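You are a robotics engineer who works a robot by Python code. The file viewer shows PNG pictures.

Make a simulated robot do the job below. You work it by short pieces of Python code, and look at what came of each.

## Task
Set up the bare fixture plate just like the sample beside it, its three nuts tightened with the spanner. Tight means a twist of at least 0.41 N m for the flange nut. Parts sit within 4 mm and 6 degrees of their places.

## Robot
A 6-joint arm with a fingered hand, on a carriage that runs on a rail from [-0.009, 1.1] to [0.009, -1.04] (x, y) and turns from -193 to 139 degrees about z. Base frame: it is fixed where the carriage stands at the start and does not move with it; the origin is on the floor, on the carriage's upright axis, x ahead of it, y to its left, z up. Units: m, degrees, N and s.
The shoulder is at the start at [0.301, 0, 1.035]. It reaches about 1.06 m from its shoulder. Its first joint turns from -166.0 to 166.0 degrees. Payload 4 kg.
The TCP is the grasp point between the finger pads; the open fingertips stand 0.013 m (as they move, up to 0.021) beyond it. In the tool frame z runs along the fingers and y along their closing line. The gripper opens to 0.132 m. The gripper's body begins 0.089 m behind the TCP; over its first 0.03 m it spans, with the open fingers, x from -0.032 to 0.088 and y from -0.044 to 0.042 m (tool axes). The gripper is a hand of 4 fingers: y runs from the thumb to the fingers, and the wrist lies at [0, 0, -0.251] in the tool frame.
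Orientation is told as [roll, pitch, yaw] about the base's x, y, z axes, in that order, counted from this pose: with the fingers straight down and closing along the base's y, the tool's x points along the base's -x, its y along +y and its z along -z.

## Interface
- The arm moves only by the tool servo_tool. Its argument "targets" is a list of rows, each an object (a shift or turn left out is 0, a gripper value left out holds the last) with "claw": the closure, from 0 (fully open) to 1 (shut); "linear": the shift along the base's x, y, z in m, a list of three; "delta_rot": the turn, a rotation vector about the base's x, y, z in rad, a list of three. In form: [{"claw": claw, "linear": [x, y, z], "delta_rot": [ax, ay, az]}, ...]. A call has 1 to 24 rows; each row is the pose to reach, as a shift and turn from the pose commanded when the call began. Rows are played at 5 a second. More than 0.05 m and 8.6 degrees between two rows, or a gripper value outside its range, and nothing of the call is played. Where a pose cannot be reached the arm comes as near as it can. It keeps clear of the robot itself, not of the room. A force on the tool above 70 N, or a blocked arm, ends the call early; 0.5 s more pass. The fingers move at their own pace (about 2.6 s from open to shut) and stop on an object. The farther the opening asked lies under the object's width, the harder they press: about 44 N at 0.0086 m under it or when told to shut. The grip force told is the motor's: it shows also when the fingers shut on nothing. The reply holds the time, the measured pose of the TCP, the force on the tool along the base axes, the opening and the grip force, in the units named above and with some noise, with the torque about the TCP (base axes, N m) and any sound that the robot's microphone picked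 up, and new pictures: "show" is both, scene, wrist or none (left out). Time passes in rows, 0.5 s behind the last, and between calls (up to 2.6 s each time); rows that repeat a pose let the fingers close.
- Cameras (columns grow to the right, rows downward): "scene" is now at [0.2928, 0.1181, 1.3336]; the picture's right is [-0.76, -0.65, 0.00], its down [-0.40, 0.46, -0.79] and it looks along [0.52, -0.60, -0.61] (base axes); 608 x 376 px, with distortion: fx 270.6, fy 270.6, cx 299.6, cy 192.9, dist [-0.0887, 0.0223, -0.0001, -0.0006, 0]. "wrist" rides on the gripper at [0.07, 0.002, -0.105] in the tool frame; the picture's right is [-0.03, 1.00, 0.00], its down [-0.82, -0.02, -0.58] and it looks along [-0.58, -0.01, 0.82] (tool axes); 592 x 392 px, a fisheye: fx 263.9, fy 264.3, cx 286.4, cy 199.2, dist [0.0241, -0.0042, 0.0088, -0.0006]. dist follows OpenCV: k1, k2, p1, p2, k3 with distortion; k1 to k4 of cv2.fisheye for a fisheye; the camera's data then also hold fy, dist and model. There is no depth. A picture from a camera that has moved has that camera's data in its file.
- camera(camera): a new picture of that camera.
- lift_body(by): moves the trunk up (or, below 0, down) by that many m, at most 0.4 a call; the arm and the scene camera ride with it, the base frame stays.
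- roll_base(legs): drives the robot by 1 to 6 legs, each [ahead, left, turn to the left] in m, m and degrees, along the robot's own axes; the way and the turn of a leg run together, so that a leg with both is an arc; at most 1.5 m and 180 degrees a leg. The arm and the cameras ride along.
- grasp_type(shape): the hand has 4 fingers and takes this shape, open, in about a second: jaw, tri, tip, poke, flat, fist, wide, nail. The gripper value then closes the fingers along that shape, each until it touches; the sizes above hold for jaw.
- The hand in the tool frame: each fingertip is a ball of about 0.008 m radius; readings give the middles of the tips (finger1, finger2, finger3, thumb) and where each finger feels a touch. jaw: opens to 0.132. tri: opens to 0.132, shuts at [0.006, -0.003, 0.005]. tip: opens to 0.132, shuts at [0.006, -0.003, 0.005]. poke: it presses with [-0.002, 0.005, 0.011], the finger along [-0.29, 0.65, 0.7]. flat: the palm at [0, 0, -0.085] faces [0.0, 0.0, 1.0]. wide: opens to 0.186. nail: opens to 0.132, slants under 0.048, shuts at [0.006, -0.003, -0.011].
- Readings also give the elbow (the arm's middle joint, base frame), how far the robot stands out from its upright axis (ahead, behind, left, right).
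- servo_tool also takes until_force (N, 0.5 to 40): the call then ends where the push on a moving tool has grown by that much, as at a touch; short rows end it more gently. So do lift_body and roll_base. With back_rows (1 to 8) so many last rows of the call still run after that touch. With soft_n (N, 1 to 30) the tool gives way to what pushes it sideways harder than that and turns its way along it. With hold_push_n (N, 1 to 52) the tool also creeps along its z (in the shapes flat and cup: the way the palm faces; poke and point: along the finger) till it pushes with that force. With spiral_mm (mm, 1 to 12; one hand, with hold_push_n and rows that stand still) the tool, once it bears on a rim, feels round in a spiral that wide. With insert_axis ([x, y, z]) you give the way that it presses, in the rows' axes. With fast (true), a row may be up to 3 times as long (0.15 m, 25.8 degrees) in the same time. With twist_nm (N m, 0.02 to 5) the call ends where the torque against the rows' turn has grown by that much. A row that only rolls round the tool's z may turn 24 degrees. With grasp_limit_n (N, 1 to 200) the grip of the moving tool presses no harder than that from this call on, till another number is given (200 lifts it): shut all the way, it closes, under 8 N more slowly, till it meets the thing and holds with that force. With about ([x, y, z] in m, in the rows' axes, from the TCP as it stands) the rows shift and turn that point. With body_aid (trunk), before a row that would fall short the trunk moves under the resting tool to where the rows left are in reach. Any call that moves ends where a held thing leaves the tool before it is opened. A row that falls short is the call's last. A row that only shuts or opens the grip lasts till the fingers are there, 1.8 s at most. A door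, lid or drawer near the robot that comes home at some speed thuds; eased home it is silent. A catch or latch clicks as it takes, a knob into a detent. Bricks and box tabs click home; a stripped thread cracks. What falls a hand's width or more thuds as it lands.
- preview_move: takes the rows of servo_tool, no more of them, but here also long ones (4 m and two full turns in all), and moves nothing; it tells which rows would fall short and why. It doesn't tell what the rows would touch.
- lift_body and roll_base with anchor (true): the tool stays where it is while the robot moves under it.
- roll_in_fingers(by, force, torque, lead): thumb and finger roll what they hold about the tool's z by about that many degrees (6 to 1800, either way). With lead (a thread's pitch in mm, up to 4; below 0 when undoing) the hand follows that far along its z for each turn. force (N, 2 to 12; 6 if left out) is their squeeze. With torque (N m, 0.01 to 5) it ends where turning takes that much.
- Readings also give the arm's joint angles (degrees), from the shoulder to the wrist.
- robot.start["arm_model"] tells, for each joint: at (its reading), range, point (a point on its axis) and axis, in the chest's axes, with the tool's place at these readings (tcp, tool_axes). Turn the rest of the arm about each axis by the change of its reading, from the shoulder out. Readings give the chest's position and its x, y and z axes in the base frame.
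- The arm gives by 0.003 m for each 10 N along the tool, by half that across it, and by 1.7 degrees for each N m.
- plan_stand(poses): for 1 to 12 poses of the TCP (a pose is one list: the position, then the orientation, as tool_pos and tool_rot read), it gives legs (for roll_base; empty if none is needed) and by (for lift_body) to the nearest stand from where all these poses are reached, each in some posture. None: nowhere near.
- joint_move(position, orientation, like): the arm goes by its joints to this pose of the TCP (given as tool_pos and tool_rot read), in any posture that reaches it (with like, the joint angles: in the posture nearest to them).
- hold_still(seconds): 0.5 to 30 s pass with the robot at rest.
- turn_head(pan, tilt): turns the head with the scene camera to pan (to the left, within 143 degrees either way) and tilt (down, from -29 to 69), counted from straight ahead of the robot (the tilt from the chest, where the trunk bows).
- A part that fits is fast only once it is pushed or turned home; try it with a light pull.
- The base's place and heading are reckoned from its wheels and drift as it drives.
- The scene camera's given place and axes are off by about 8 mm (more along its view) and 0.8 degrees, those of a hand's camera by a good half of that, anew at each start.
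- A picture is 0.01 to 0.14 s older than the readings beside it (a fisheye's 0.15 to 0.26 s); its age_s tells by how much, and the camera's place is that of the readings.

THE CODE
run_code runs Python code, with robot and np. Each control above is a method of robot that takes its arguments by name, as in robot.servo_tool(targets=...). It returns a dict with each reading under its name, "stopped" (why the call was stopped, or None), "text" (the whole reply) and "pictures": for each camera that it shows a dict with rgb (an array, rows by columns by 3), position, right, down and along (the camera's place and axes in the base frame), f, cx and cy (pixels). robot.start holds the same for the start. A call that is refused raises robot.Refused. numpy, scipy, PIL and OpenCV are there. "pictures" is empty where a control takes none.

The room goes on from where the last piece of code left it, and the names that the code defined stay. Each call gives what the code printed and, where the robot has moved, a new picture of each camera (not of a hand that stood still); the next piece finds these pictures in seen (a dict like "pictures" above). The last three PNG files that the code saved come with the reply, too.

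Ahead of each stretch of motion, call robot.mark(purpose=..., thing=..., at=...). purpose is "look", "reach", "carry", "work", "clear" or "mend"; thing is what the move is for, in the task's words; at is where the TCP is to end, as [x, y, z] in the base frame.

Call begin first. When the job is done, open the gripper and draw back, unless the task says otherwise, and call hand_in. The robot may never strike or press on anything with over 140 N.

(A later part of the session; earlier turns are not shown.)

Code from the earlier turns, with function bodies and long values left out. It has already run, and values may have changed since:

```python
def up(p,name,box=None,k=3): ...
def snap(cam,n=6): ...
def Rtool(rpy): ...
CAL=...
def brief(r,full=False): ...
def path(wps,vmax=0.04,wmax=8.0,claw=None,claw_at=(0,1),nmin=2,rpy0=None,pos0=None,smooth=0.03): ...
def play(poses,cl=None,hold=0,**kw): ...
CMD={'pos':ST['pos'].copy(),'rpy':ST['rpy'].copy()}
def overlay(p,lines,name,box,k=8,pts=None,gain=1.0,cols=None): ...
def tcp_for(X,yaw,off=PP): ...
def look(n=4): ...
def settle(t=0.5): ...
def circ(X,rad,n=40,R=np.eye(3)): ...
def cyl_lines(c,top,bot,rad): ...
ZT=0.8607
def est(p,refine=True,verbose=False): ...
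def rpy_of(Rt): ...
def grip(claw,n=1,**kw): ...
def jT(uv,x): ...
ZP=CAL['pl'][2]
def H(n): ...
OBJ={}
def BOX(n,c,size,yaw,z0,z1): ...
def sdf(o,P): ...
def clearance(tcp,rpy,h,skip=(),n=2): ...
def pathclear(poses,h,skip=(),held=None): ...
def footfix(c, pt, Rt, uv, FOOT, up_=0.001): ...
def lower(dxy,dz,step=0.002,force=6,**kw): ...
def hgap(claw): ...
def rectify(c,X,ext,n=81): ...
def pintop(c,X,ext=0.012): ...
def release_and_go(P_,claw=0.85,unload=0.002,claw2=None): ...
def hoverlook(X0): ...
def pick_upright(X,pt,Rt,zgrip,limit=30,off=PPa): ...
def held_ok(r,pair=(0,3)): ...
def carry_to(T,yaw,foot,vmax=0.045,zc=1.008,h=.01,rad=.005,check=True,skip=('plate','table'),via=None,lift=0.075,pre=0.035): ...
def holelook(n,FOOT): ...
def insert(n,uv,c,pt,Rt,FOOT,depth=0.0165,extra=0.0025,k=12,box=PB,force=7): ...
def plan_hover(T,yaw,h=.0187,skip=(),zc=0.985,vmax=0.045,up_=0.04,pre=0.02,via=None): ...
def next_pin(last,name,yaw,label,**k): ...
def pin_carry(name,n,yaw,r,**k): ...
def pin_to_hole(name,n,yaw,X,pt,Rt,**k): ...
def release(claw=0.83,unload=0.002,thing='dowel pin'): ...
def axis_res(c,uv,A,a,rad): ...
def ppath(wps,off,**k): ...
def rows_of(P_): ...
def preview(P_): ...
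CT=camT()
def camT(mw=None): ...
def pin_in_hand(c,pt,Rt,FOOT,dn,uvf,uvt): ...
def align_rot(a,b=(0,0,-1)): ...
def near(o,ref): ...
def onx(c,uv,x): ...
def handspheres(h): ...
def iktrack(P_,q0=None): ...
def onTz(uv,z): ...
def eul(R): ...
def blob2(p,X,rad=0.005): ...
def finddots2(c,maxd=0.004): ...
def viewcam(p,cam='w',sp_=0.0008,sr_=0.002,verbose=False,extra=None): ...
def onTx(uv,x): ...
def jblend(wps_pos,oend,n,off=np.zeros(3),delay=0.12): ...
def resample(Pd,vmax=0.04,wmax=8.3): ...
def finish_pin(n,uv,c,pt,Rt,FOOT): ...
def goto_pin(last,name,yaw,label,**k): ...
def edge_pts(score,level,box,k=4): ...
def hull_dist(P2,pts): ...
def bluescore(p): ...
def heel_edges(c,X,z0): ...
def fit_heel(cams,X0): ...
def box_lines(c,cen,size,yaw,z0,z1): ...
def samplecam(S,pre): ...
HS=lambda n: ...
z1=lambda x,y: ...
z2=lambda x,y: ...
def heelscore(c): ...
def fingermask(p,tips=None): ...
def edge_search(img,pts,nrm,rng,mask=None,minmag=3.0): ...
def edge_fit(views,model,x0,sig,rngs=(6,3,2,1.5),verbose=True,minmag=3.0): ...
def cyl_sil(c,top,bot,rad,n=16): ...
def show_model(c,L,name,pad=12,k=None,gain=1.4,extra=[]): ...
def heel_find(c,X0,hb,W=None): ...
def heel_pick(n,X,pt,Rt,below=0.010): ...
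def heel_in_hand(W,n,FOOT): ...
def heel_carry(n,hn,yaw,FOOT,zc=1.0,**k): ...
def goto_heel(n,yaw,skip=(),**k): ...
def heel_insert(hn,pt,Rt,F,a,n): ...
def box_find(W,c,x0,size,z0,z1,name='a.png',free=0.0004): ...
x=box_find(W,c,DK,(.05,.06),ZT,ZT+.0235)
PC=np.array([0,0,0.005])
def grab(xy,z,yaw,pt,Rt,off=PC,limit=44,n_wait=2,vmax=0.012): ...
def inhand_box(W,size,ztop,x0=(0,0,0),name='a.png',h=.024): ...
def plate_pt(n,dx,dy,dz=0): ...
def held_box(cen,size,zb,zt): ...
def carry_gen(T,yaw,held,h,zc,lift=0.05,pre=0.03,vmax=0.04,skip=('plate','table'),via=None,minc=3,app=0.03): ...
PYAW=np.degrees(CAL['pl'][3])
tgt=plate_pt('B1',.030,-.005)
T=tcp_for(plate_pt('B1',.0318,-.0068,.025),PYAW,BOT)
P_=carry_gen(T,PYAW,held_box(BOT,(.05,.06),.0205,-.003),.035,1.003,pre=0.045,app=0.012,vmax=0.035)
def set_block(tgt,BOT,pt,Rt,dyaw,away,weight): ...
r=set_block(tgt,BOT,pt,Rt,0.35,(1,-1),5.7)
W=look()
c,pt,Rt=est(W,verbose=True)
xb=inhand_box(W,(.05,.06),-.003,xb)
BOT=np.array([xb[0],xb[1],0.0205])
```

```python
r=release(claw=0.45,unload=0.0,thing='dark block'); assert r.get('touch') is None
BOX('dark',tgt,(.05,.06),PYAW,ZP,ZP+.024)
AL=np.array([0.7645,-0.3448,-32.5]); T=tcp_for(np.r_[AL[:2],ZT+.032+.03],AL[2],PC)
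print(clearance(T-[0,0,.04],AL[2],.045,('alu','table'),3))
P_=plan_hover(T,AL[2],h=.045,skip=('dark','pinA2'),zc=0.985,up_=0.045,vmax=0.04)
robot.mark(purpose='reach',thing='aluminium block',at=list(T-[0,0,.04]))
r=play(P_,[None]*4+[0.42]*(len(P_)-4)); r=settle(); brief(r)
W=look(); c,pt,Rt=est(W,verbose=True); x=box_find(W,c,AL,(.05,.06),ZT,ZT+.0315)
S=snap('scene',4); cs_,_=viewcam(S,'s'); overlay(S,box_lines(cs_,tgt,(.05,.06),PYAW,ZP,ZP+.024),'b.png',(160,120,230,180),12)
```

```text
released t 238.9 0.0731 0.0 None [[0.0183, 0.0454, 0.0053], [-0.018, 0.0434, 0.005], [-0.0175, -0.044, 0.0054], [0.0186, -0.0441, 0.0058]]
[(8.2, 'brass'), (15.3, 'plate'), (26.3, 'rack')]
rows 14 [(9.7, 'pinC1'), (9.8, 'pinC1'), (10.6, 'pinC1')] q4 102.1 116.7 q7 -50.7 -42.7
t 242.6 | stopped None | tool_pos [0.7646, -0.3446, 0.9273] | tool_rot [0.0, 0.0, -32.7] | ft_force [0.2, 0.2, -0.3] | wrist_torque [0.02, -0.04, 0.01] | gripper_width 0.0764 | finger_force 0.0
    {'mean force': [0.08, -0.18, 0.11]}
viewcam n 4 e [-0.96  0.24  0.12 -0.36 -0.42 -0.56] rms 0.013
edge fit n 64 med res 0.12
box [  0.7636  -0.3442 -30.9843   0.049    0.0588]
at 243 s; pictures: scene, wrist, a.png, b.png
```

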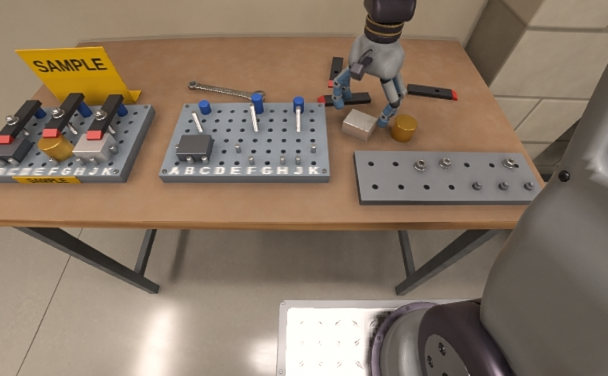

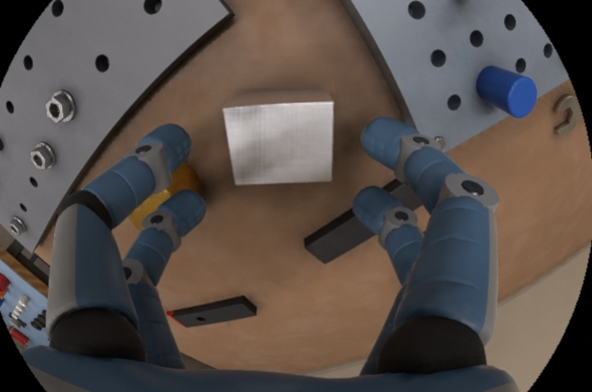

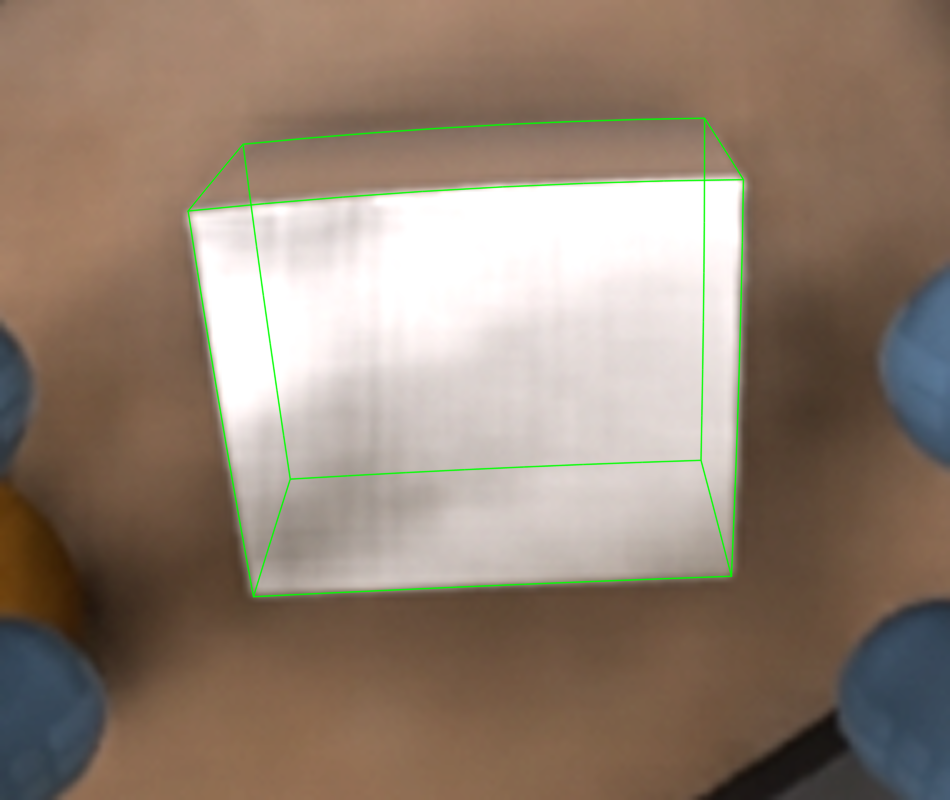

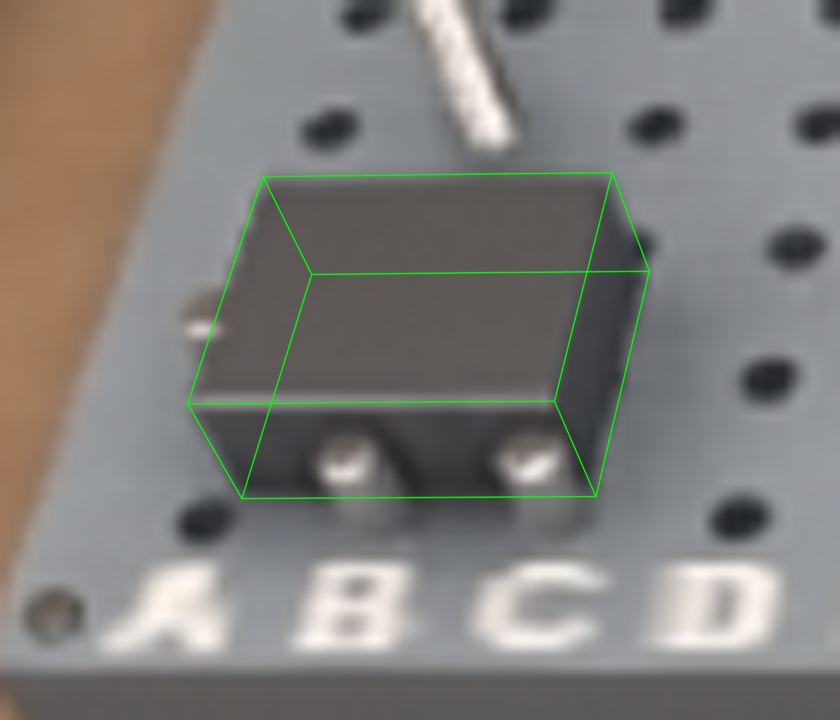

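```python
r=grab(x,ZT+.022,x[2],pt,Rt); assert held_ok(r,(0,1,2,3)); OBJ.pop('alu')
ZTOP=0.005-(.031-.022)
W=look(); xb=inhand_box(W,(.0495,.0595),ZTOP,h=.031)
BOT=np.array([xb[0],xb[1],0.027]); tgt=plate_pt('J1',.030,.005)
T=tcp_for(plate_pt('J1',.0318,.0068,.025),PYAW,BOT)
P_=carry_gen(T,PYAW,held_box(BOT,(.05,.06),.027,ZTOP),.035,0.975,lift=0.07,pre=0.018,app=0.025,vmax=0.03,via=[([0.682,-0.29,0.972],-10)])
robot.mark(purpose='carry',thing='aluminium block against pins H1, J1 and K2',at=list(tcp_for(tgt,PYAW,BOT)))
r=play(P_); r=settle(); brief(r,1)
W=look(); c,pt,Rt=est(W,verbose=True); xb=inhand_box(W,(.0495,.0595),ZTOP,xb,h=.031); BOT=np.array([xb[0],xb[1],0.027])
print('block-target',np.round((pt+Rt@BOT-tgt)*1000,2),'yaw',rpy_of(Rt)[2]-xb[2]-PYAW)
```

```text
t 245.9 | stopped None | tool_pos [0.7641, -0.3426, 0.8875] | tool_rot [-0.2, 0.0, -31.4] | ft_force [-0.4, -0.1, 0.4] | wrist_torque [0.02, 0.01, 0.01] | gripper_width 0.0528 | finger_force 44.0
    {'mean force': [0.02, -0.01, 0.09], 'touch': [[0.0178, 0.0308, 0.0055], [-0.0176, 0.0305, 0.0051], [-0.0174, -0.029, 0.0056], [0.0178, -0.0298, 0.0038]], "joints allow a turn about the tool's z of": [220.0, -120.0]}
    tips [[0.0184, 0.0347, 0.0059], [-0.0184, 0.0352, 0.005], [-0.0172, -0.0332, 0.0051], [0.0178, -0.0336, 0.0045]] q [-7.3, 22.6, 0.0, 119.4, 0.0, 38.1, -51.4]
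edge fit n 34 med res 0.17
box [-0.0013  0.0007 -0.2602  0.0496  0.0596]
rows 12 [(7.5, 'held-pinH1'), (10.2, 'held-pinH1'), (12.8, 'held-pinH1')] q4max 124.0 q7 -64.0 -52.0
t 249.2 | stopped None | tool_pos [0.6774, -0.2046, 0.9358] | tool_rot [-0.2, -0.3, 0.2] | ft_force [-1.3, 1.0, -3.7] | wrist_torque [0.01, 0.02, 0.0] | gripper_width 0.0528 | finger_force 44.3
    {'mean force': [-0.2, -0.08, -2.57], 'touch': [[0.0178, 0.0312, 0.0044], [-0.0172, 0.0315, 0.0045], [-0.0179, -0.0294, 0.004], [0.0178, -0.0285, 0.0043]]}
    tips [[0.0184, 0.0347, 0.0059], [-0.0184, 0.0352, 0.005], [-0.0176, -0.0325, 0.0038], [0.0178, -0.0336, 0.0045]] q [-28.0, 13.6, 0.0, 124.0, -0.4, 42.2, -61.9]
viewcam n 15 e [-0.01 -0.52 -0.28 -0.58  0.32  0.93] rms 0.124
edge fit n 35 med res 0.21
box [-0.0014  0.0004 -0.6385  0.0497  0.0594]
block-target [ 2.1   0.64 23.22] yaw 0.35411049290104624
at 249 s; pictures: scene, wrist, a.png
```

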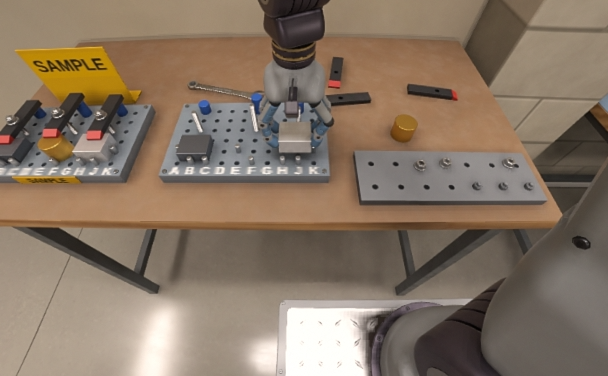

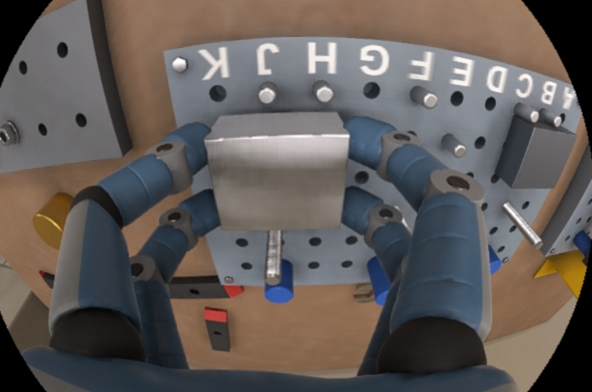

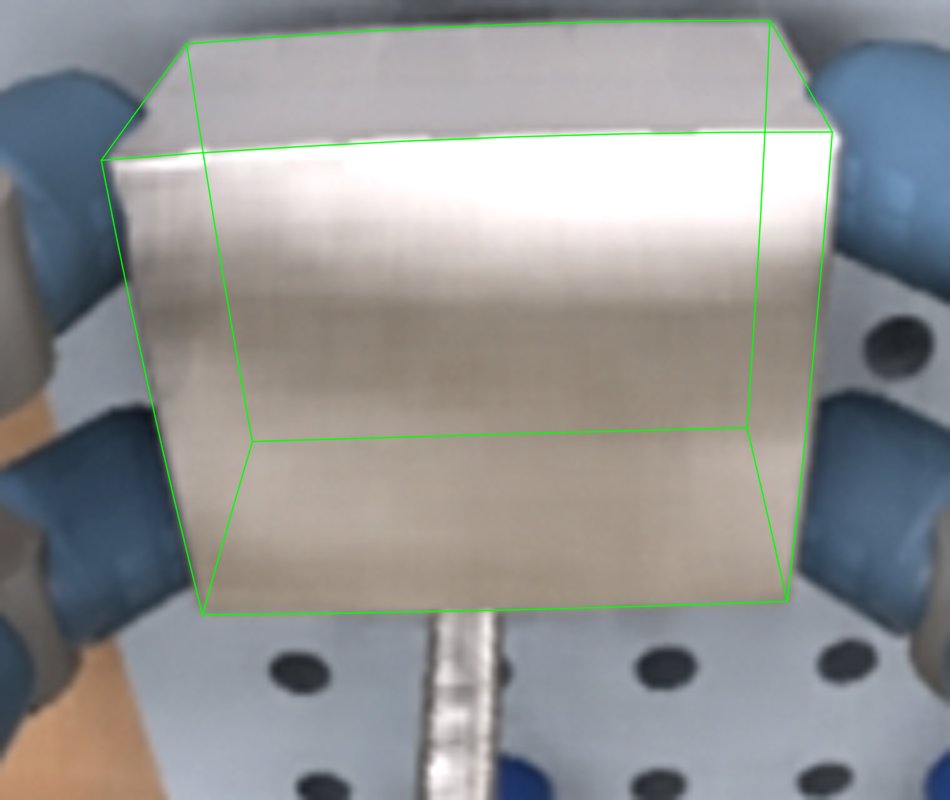

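```python
import inspect
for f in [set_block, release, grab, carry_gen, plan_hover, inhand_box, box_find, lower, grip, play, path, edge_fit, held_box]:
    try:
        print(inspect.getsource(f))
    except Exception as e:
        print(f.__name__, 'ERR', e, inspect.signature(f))
print(CMD, tgt, BOT, pt)
```

```text
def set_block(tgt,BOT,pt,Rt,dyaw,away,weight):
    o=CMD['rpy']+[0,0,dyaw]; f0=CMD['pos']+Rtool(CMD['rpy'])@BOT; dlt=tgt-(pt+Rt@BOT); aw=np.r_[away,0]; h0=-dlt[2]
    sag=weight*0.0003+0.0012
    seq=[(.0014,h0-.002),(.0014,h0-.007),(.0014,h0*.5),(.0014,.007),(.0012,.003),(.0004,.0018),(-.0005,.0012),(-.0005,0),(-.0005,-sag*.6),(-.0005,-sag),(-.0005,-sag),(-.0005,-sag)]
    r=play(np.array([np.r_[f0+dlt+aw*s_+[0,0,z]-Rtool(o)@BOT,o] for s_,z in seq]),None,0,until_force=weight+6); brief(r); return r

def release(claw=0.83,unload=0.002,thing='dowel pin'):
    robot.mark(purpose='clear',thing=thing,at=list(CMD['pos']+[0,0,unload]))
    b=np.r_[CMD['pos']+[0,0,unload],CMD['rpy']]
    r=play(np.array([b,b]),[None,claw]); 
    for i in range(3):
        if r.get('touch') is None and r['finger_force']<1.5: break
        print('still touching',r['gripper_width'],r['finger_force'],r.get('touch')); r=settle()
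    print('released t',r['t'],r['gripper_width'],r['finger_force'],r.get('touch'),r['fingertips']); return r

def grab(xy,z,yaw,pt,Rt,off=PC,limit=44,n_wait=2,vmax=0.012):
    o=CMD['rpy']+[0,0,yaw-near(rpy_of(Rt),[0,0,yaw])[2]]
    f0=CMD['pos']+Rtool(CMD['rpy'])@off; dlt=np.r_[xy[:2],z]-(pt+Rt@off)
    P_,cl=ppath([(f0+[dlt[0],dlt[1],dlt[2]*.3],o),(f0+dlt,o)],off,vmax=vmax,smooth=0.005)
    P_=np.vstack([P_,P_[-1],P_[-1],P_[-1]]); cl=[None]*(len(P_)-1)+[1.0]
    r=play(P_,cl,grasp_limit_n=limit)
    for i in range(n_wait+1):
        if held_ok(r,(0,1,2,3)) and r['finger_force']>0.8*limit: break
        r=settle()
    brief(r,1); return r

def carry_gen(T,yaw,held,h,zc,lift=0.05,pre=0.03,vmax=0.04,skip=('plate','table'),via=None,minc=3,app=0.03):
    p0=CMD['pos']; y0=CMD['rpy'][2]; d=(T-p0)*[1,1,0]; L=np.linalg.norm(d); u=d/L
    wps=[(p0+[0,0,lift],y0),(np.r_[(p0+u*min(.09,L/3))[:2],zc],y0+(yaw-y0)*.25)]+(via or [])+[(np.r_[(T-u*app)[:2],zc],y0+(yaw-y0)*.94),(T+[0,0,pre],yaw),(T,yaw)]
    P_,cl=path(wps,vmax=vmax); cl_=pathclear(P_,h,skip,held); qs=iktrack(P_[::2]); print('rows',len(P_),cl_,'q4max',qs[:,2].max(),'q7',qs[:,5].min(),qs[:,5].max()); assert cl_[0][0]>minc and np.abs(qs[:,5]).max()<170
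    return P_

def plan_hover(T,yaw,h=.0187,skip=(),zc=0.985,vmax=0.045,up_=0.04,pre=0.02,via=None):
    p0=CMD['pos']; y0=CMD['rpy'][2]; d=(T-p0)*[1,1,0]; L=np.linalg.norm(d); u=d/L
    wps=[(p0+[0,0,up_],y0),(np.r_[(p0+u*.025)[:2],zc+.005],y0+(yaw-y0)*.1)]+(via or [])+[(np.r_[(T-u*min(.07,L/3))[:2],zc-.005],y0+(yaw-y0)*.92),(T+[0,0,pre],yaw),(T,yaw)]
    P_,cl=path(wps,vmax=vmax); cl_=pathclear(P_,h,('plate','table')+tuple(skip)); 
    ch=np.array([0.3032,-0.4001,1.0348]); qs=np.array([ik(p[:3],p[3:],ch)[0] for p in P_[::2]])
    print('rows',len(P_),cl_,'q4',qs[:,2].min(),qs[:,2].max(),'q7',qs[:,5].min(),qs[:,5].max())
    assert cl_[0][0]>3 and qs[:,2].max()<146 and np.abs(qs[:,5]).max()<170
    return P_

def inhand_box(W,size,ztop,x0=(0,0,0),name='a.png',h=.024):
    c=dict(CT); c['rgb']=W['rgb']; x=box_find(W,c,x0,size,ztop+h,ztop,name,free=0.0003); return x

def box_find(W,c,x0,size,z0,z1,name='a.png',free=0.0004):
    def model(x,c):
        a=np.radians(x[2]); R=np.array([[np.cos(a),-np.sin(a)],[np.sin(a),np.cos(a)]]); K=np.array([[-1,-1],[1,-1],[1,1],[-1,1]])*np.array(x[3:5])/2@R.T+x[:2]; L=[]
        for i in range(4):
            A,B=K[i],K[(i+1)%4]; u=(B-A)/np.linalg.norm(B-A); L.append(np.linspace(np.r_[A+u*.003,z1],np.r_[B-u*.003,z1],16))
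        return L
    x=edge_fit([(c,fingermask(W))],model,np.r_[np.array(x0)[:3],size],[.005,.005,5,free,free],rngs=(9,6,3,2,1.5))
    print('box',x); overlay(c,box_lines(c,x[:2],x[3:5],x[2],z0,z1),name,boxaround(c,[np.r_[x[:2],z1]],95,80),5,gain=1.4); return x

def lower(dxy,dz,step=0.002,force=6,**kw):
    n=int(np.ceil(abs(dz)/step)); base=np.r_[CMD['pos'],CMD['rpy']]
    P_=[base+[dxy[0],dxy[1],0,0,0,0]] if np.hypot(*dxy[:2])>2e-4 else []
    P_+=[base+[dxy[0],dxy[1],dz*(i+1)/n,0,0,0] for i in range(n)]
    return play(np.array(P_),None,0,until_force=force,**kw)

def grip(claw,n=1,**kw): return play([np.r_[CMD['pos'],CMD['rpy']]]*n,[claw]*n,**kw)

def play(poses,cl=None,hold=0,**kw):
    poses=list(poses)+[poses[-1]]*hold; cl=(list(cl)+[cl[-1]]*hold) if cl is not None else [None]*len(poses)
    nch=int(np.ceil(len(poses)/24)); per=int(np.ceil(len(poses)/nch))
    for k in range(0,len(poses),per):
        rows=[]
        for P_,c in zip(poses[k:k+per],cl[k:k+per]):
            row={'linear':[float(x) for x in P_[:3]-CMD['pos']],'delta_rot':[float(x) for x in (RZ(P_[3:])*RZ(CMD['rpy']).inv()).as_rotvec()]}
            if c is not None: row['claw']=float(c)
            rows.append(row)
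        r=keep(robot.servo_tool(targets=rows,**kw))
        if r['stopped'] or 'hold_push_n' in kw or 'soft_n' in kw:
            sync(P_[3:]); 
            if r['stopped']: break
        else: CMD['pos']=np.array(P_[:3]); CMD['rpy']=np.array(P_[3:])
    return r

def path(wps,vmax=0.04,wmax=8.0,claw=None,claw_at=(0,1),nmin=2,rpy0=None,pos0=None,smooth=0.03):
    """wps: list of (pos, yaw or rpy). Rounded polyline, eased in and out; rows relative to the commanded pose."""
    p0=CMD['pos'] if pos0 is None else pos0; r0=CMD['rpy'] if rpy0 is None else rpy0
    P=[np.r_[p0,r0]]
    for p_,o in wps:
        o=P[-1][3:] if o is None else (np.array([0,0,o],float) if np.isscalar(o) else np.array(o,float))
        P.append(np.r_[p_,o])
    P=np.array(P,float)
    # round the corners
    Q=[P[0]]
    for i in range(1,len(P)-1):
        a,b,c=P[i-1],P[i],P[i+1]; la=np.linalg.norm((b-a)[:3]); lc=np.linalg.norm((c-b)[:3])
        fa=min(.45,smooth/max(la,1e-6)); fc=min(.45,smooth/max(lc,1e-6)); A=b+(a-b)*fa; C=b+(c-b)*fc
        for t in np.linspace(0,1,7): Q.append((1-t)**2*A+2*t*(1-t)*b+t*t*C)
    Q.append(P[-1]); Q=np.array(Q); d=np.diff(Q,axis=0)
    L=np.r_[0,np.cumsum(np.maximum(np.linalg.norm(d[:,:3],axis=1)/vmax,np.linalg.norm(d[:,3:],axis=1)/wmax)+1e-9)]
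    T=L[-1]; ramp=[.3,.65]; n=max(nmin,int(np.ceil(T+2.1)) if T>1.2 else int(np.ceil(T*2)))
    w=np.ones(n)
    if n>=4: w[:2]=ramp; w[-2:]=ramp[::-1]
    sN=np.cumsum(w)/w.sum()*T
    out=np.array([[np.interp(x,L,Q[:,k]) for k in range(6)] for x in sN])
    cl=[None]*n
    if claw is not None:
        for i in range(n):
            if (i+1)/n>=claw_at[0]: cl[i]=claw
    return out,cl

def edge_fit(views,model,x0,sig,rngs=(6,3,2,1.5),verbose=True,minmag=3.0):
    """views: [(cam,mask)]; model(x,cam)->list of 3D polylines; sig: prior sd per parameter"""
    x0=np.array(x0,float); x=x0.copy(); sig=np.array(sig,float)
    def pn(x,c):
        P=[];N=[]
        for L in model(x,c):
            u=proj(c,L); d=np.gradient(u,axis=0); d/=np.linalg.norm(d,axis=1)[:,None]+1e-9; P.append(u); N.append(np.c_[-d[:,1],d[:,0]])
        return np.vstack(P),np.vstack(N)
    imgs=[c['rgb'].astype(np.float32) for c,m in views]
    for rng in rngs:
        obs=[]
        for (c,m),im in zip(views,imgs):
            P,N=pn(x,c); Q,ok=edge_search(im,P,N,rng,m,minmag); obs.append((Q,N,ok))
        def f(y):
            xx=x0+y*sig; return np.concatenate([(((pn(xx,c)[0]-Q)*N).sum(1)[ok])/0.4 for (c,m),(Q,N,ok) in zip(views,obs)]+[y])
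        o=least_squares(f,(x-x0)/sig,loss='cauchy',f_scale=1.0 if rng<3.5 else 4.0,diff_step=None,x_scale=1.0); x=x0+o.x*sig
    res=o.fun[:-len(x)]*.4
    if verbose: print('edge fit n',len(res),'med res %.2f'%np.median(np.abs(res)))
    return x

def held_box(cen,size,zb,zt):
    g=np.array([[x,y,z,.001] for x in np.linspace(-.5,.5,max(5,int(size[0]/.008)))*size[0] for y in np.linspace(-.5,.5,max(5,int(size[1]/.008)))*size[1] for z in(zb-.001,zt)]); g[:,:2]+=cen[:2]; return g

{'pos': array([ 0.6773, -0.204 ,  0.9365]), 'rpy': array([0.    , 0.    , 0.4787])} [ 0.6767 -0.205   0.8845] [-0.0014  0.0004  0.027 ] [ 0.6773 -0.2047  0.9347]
at 249 s; pictures: none, as the robot has not moved
```

```python
robot.mark(purpose='carry',thing='aluminium block',at=list(tgt+[0,0,0.027]))
r=set_block(tgt,BOT,pt,Rt,-0.3,(1,1),2.6)
r=settle(); brief(r,1)
W=snap('wrist','w.png')
c,pt,Rt=est(W)
print(pt,rpy_of(Rt), (pt+Rt@BOT-tgt)*1000)
```

```text
t 251.8 | stopped None | tool_pos [0.6751, -0.2062, 0.9121] | tool_rot [0.0, -0.2, 0.2] | ft_force [-0.1, -1.2, 2.5] | wrist_torque [0.14, 0.04, 0.0] | gripper_width 0.0528 | finger_force 43.8
    {'mean force': [0.02, -1.15, 2.34], 'touch': [[0.0175, 0.0315, 0.0052], [-0.0181, 0.0303, 0.0052], [-0.0177, -0.0297, 0.0037], [0.0182, -0.0288, 0.0044]], "joints allow a turn about the tool's z of": [230.0, -110.0]}
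t 252.3 | stopped None | tool_pos [0.6751, -0.2062, 0.9121] | tool_rot [0.1, -0.2, 0.2] | ft_force [1.1, -0.6, 3.0] | wrist_torque [0.14, 0.08, 0.0] | gripper_width 0.0528 | finger_force 44.6
    {'mean force': [0.44, -0.87, 2.34], 'touch': [[0.0176, 0.031, 0.0052], [-0.0182, 0.0312, 0.0045], [-0.0192, -0.0287, 0.0043], [0.018, -0.0291, 0.0042]]}
    tips [[0.0184, 0.0347, 0.0059], [-0.0184, 0.0352, 0.005], [-0.0176, -0.0325, 0.0038], [0.0178, -0.0336, 0.0045]] q [-27.9, 15.6, 0.0, 125.7, -0.1, 38.5, -62.3]
Traceback (most recent call last):
  File "code91", line 4, in <module>
    W=snap('wrist','w.png')
  File "code3", line 3, in snap
    ps=[robot.camera(camera=cam)['pictures'][cam] for i in range(n)]
                                                           ~~~~~^^^
TypeError: 'str' object cannot be interpreted as an integer
at 252 s; pictures: scene, wrist
```

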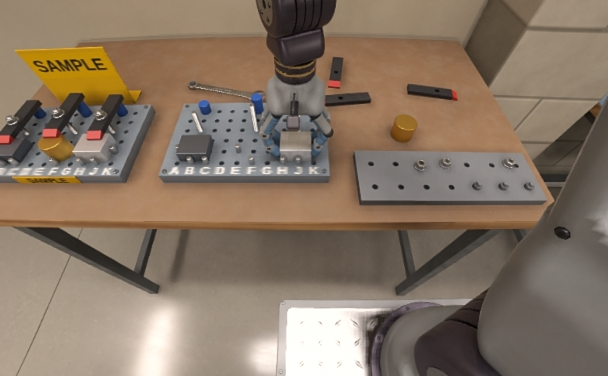

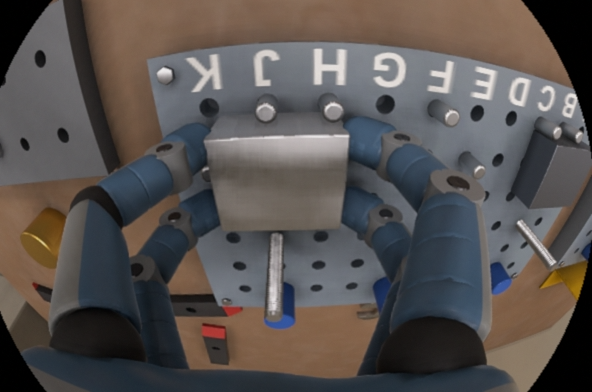

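```python
W=snap('wrist',3)
c,pt,Rt=est(W)
print(pt,rpy_of(Rt), (pt+Rt@BOT-tgt)*1000)
up(W,'a.png',(170,70,390,260),5)
```

```text
[ 0.6752 -0.2058  0.9116] [ 0.015  -0.2857  0.1962] [-0.0146 -0.3364  0.185 ]
at 252 s; pictures: a.png
```

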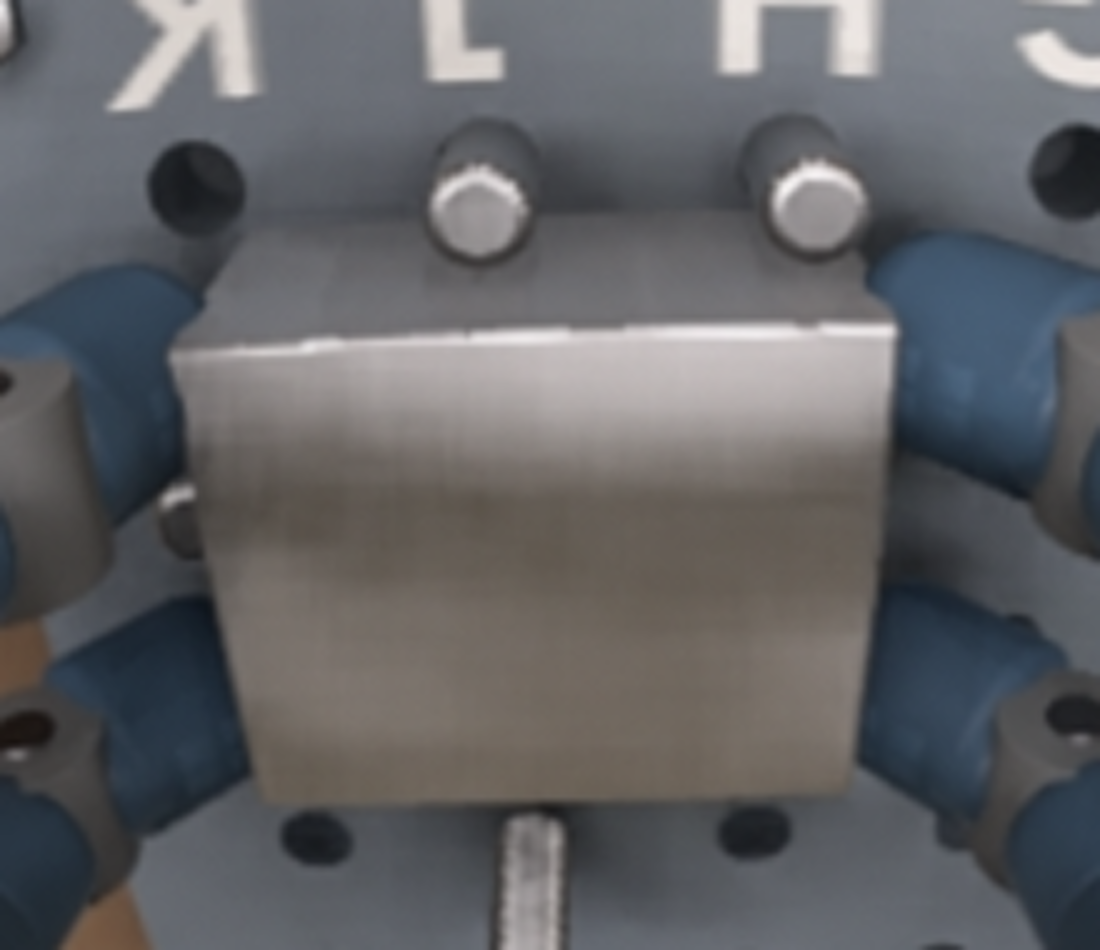

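```python
x=box_find(W,c,np.r_[tgt[:2],PYAW],(.05,.06),ZP,ZP+.032,'a.png')
print((x[:2]-tgt[:2])*1000)
for k,o in OBJ.items(): print(k,o)
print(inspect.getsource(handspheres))
```

```text
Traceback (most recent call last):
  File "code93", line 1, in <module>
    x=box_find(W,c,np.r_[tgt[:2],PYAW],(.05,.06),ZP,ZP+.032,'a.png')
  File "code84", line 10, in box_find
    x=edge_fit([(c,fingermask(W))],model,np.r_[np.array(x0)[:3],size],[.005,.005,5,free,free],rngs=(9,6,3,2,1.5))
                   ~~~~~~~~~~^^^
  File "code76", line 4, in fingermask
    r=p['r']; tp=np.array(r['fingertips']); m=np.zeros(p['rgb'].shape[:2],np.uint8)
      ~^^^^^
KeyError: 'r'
at 252 s; pictures: none, as the robot has not moved
```

```python
W=look(); c,pt,Rt=est(W)
x=box_find(W,c,np.r_[tgt[:2],PYAW],(.05,.06),ZP,ZP+.032,'a.png')
print((x[:2]-tgt[:2])*1000)
for k,o in OBJ.items(): print(k,o)
```

```text
edge fit n 33 med res 0.16
box [ 0.6763 -0.205   0.7802  0.0495  0.0595]
[-0.4396  0.022 ]
table ('b', array([ 0.85, -0.1 ]), array([0.32, 0.63]), 0, 0.8307, 0.8607)
plate ('b', array([ 0.7212, -0.1053]), array([0.105, 0.165]), np.float64(0.41524628632264793), 0.8607, np.float64(0.88438987371787))
rack ('b', array([ 0.631, -0.512]), array([0.0605, 0.1855]), 0.5, 0.8607, 0.8747)
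sample ('b', array([0.717, 0.305]), array([0.105, 0.165]), np.float64(0.41524628632264793), 0.8607, np.float64(0.95438987371787))
sign ('b', array([0.86 , 0.305]), array([0.03 , 0.115]), 0, 0.8607, 1.0207)
pillar ('b', array([ 1.05, -0.9 ]), array([0.3 , 0.16]), 0, 0, 2.5)
wall ('b', array([1.27, 0.  ]), array([0.1, 2. ]), 0, 0, 2.5)
studB4 ('c', array([ 0.7354, -0.0001]), 0.005, 0, np.float64(0.88438987371787), np.float64(0.9373898737178701))
studF4 ('c', array([ 0.7363, -0.1201]), 0.005, 0, np.float64(0.88438987371787), np.float64(0.9533898737178701))
studJ4 ('c', array([ 0.7369, -0.2101]), 0.005, 0, np.float64(0.88438987371787), np.float64(0.9453898737178701))
brass ('c', array([ 0.7524, -0.4426]), 0.025, 0, 0.8607, 0.8987)
strapA ('b', array([ 0.9765, -0.3097]), array([0.065, 0.014]), -8.6, 0.8607, 0.8727)
strapB ('b', array([ 0.863 , -0.3194]), array([0.065, 0.014]), 98.1, 0.8607, 0.8727)
strapC ('b', array([ 0.8996, -0.5557]), array([0.065, 0.014]), 80.9, 0.8607, 0.8727)
nut1 ('c', array([ 0.6509, -0.4566]), 0.012, 0, 0.8607, 0.889)
nut2 ('c', array([ 0.6534, -0.5075]), 0.012, 0, 0.8607, 0.889)
nut3 ('c', array([ 0.6567, -0.6448]), 0.012, 0, 0.8607, 0.889)
peg0 ('c', array([ 0.601, -0.556]), 0.009, 0, 0.8607, 0.89)
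peg1 ('c', array([ 0.601, -0.606]), 0.009, 0, 0.8607, 0.89)
peg2 ('c', array([ 0.601, -0.656]), 0.009, 0, 0.8607, 0.89)
spanner ('b', array([ 0.905, -0.02 ]), array([0.11 , 0.015]), 74, 0.8607, 0.8707)
pinA2 ('c', array([0.6748, 0.0301]), 0.005, 0, np.float64(0.88438987371787), np.float64(0.90238987371787))
pinB1 ('c', array([ 0.645 , -0.0002]), 0.005, 0, np.float64(0.88438987371787), np.float64(0.90238987371787))
pinH1 ('c', array([ 0.6465, -0.1803]), 0.005, 0, np.float64(0.88438987371787), np.float64(0.90238987371787))
pinC1 ('c', array([ 0.6453, -0.0302]), 0.005, 0, np.float64(0.88438987371787), np.float64(0.90238987371787))
pinF1 ('c', array([ 0.646 , -0.1202]), 0.005, 0, np.float64(0.88438987371787), np.float64(0.90238987371787))
pinE2 ('c', array([ 0.6758, -0.09  ]), 0.005, 0, np.float64(0.88438987371787), np.float64(0.90238987371787))
pinJ1 ('c', array([ 0.6468, -0.2103]), 0.005, 0, np.float64(0.88438987371787), np.float64(0.90238987371787))
pinK2 ('c', array([ 0.677, -0.24 ]), 0.005, 0, np.float64(0.88438987371787), np.float64(0.90238987371787))
heelF6 ('c', array([ 0.7961, -0.119 ]), 0.012, 0, np.float64(0.88438987371787), np.float64(0.9243898737178701))
heelJ6 ('c', array([ 0.7969, -0.209 ]), 0.012, 0, np.float64(0.88438987371787), np.float64(0.9163898737178701))
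heelB6 ('c', array([0.7951, 0.0011]), 0.012, 0, np.float64(0.88438987371787), np.float64(0.9083898737178701))
dark ('b', array([ 0.6751, -0.0049]), array([0.025, 0.03 ]), np.float64(0.47869639892735283), np.float64(0.88438987371787), np.float64(0.9083898737178701))
at 252 s; pictures: a.png
```

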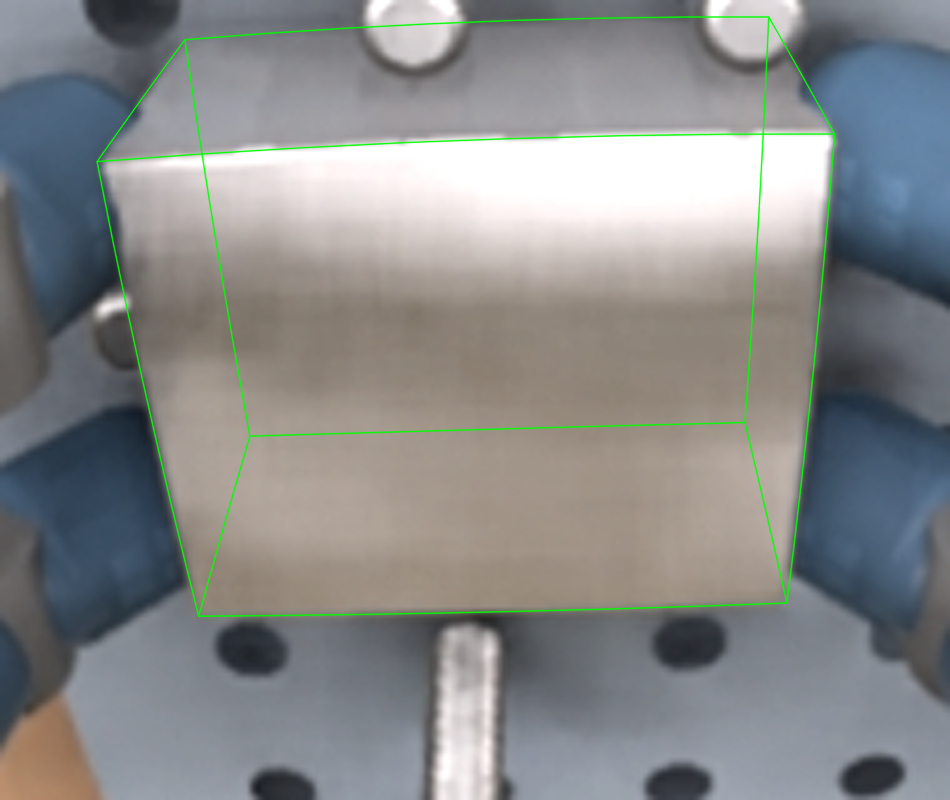

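```python
BOX('alu',tgt,(.05,.06),PYAW,ZP,ZP+.032)
r=release(claw=0.45,unload=0,thing='aluminium block')
T=np.array([0.7524,-0.4426,ZT+0.040+0.022])
P_=plan_hover(T,0.5,h=.044,skip=('alu',),zc=0.975,up_=0.04,pre=0.02)
robot.mark(purpose='reach',thing='brass cylinder',at=[0.7524,-0.4426,ZT+0.033])
r=play(P_); r=settle(); brief(r,1)
W=look(); c,pt,Rt=est(W,verbose=True); print(pt,rpy_of(Rt))
show_model(c,cyl_lines(c,[0.7524,-0.4426],.025,ZT,ZT+.040),'a.png') if False else None
```

```text
released t 253.8 0.0725 0.0 None [[0.0181, 0.0441, 0.005], [-0.0178, 0.0451, 0.005], [-0.0177, -0.0453, 0.0052], [0.0185, -0.0455, 0.0049]]
rows 10 [(5.8, 'pinK2'), (8.2, 'pinK2'), (11.2, 'pinK2')] q4 119.2 125.1 q7 -95.9 -62.5
t 256.7 | stopped None | tool_pos [0.7526, -0.4419, 0.923] | tool_rot [-0.2, -0.3, 0.2] | ft_force [0.7, 1.0, -0.1] | wrist_torque [-0.02, 0.0, -0.01] | gripper_width 0.0722 | finger_force 0.1
    {'mean force': [-0.18, -0.34, -0.25]}
    tips [[0.0181, 0.0441, 0.005], [-0.018, 0.0447, 0.0048], [-0.0177, -0.0453, 0.0052], [0.0182, -0.0432, 0.0052]] q [5.1, 17.7, 0.0, 120.1, -0.2, 41.9, -95.3]
viewcam n 6 e [-0.65 -0.6   0.15  0.32 -1.32  0.67] rms 0.039
[ 0.7526 -0.4437  0.9227] [-0.23   -0.2514  0.2081]
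at 257 s; pictures: scene, wrist
```

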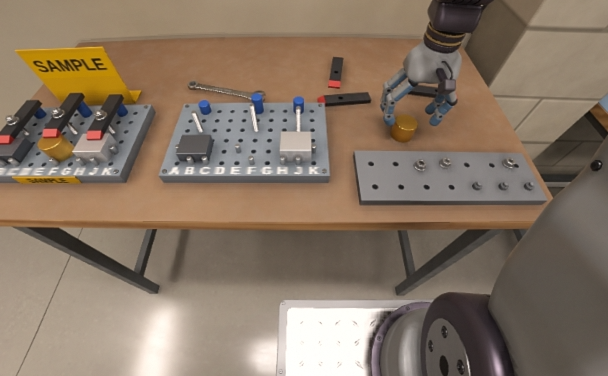

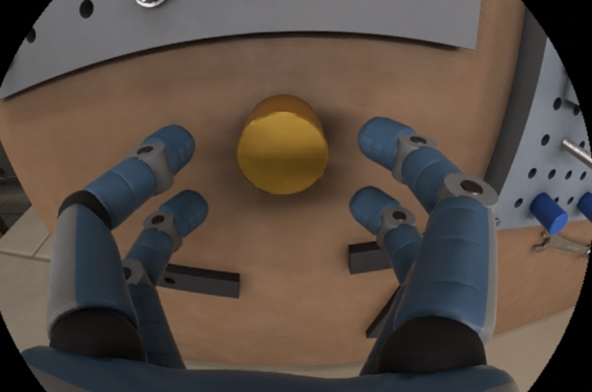

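```python
c,pt,Rt=est(W,refine=False); print(pt,rpy_of(Rt))
def mb(x,c): return cyl_sil(c,[x[0],x[1],ZT+x[3]],[x[0],x[1],ZT],x[2])+[circ([x[0],x[1],ZT+x[3]],x[2])]
xb=edge_fit([(c,fingermask(W))],mb,[0.7524,-0.4426,.025,.040],[.005,.005,.0004,.001],rngs=(9,6,3,2,1.5)); print(xb)
show_model(c,mb(xb,c),'a.png')
WB1=W; cB1=c
```

```text
[ 0.753  -0.4429  0.9231] [-0.1915 -0.2701  0.2835]
edge fit n 118 med res 0.25
[ 0.7524 -0.4408  0.0243  0.0387]
at 257 s; pictures: a.png
```

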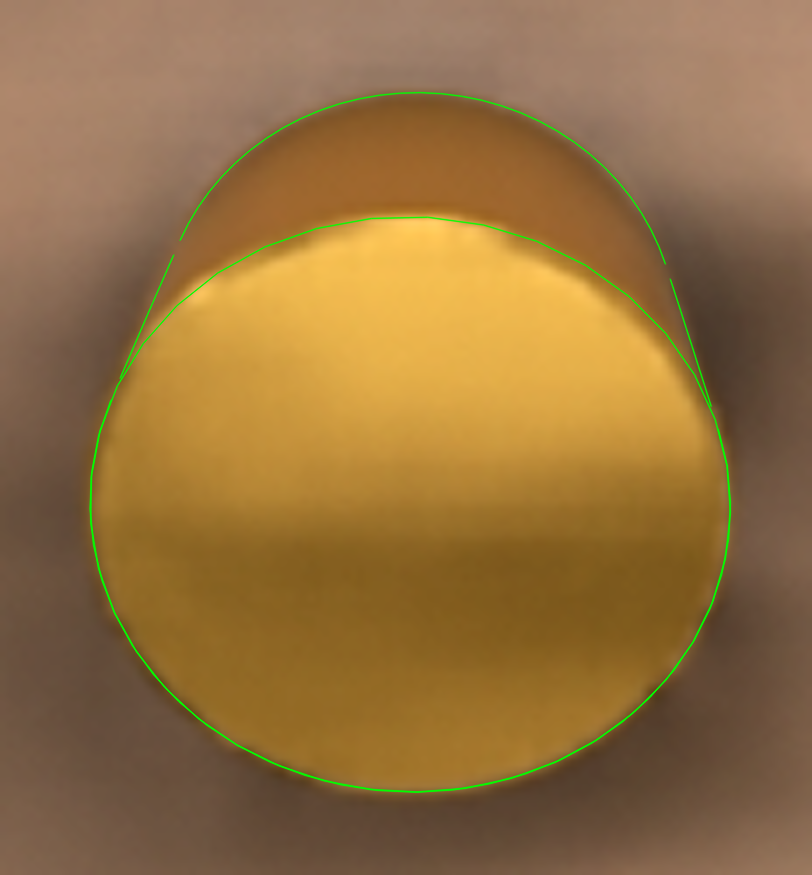

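```python
r=grab(xb[:2],ZT+0.029,0.3,pt,Rt,PC,44)
W=look(); c,pt,Rt=est(W,refine=False); print(pt,rpy_of(Rt))
xb2=edge_fit([(c,fingermask(W))],mb,xb,[.005,.005,.0004,.001],rngs=(6,3,2,1.5)); print(xb2)
show_model(c,mb(xb2,c),'a.png',pad=40)
WB2=W; cB2=c
```

```text
t 260.2 | stopped None | tool_pos [0.7516, -0.4394, 0.8933] | tool_rot [-0.2, -0.3, 0.2] | ft_force [1.0, 0.2, -0.2] | wrist_torque [0.01, 0.02, 0.03] | gripper_width 0.033 | finger_force 44.0
    {'mean force': [0.06, 0.17, 0.04], 'touch': [[0.015, 0.0184, 0.003], [-0.0159, 0.0178, 0.0038], [-0.0166, -0.0185, 0.0041], [0.0158, -0.019, 0.0046]], "joints allow a turn about the tool's z of": [260.0, -70.0]}
    tips [[0.0176, 0.0218, 0.0036], [-0.0183, 0.0214, 0.004], [-0.0175, -0.0221, 0.0041], [0.0184, -0.022, 0.0035]] q [4.8, 20.6, 0.0, 121.7, -0.2, 37.5, -95.0]
[ 0.7524 -0.4393  0.8926] [-0.22   -0.3518  0.1494]
edge fit n 56 med res 0.13
[ 0.7521 -0.4398  0.0242  0.0374]
at 260 s; pictures: scene, wrist, a.png
```

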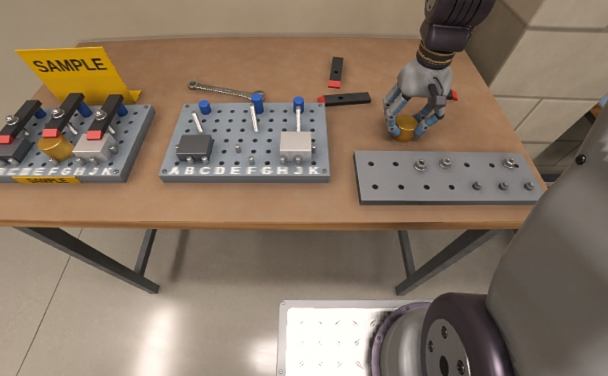

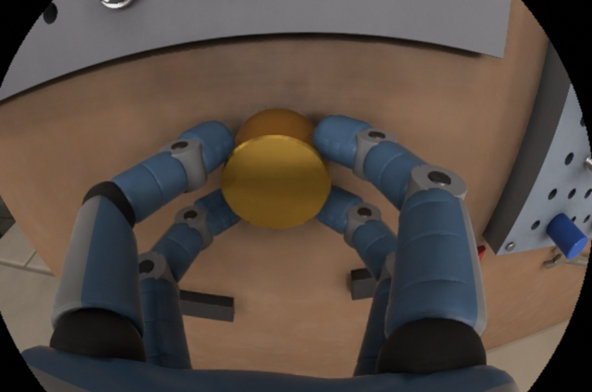

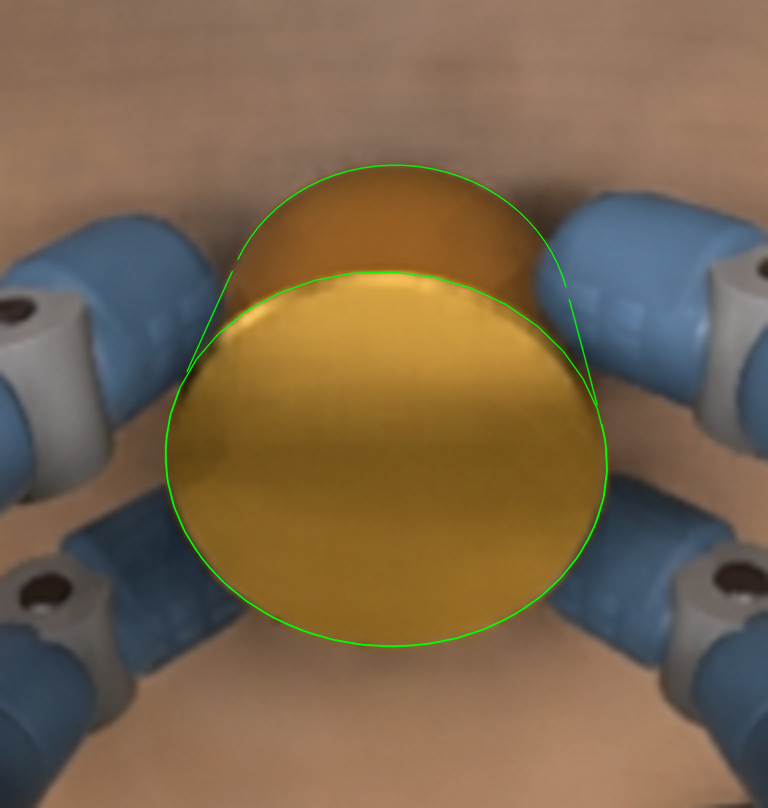

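```python
xb3=edge_fit([(cB1,fingermask(WB1)),(cB2,fingermask(WB2))],mb,xb,[.005,.005,.001,.002],rngs=(3,2,1.5)); print(xb3)
BOT=Rt.T@(np.r_[xb2[:2],ZT]-pt); print(BOT)
OBJ.pop('brass')
tgt=plate_pt('F2',-.0006,.0006)
T=tgt+[0.002,-0.002,0.026]-Rtool([0,0,0.5])@BOT
held=held_box(BOT,(.05,.05),BOT[2],BOT[2]-.04)
P_=carry_gen(T,0.5,held,.022,0.995,lift=0.06,pre=0.035,vmax=0.035,via=[(np.array([0.69,-0.27,0.995]),0.5)],app=0.02,minc=1.5)
print(np.round(P_[:,:3],3))
```

```text
edge fit n 172 med res 0.41
[ 0.7525 -0.4408  0.0244  0.0378]
[ 0.0005 -0.0003  0.0319]
rows 15 [(8.4, 'held-pinE2'), (11.7, 'held-pinE2'), (15.0, 'held-pinE2')] q4max 121.0 q7 -96.0 -54.0
[[ 0.752 -0.44   0.904]
 [ 0.752 -0.44   0.926]
 [ 0.749 -0.429  0.956]
 [ 0.743 -0.401  0.973]
 [ 0.735 -0.371  0.986]
 [ 0.725 -0.34   0.994]
 [ 0.71  -0.31   0.995]
 [ 0.696 -0.28   0.995]
 [ 0.689 -0.247  0.995]
 [ 0.687 -0.214  0.995]
 [ 0.685 -0.181  0.995]
 [ 0.682 -0.147  0.993]
 [ 0.678 -0.123  0.974]
 [ 0.678 -0.121  0.952]
 [ 0.678 -0.121  0.942]]
at 260 s; pictures: none, as the robot has not moved
```

```python
robot.mark(purpose='carry',thing='brass cylinder',at=list(tgt+[0,0,0.032]))
r=play(P_); r=settle(); brief(r,1)
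W=look(); c,pt,Rt=est(W,verbose=True); print(pt,rpy_of(Rt))
cT=dict(CT); cT['rgb']=W['rgb']
def mbT(x,c): return cyl_sil(c,[x[0],x[1],x[2]-.038],[x[0],x[1],x[2]],.0243)+[circ([x[0],x[1],x[2]-.038],.0243)]
xT=edge_fit([(cT,fingermask(W))],mbT,BOT,[.002,.002,.001],rngs=(4,3,2,1.5)); print(xT,BOT)
show_model(cT,mbT(xT,cT),'a.png',pad=50)
print((pt+Rt@xT-tgt)*1000)
```

```text
t 264.2 | stopped None | tool_pos [0.6773, -0.1215, 0.9414] | tool_rot [-0.2, -0.3, 0.2] | ft_force [-0.1, -1.0, -6.6] | wrist_torque [-0.03, -0.02, 0.0] | gripper_width 0.0329 | finger_force 44.2
    {'mean force': [0.28, -0.33, -6.37], 'touch': [[0.0157, 0.0182, 0.0039], [-0.0155, 0.0178, 0.0043], [-0.0165, -0.0183, 0.0044], [0.0169, -0.0174, 0.0024]]}
    tips [[0.0171, 0.0212, 0.0039], [-0.0173, 0.0213, 0.0043], [-0.0175, -0.0221, 0.0041], [0.0195, -0.0215, 0.0025]] q [-37.1, 17.8, 0.0, 116.1, -0.4, 45.9, -52.9]
viewcam n 8 e [ 0.08 -0.28 -0.33 -0.95 -0.06  0.99] rms 0.09
[ 0.6773 -0.1212  0.9416] [-0.2731 -0.3772  0.2441]
edge fit n 55 med res 0.13
[ 0.0004 -0.0004  0.0315] [ 0.0005 -0.0003  0.0319]
[ 1.6299 -2.4347 25.5915]
at 264 s; pictures: scene, wrist, a.png
```

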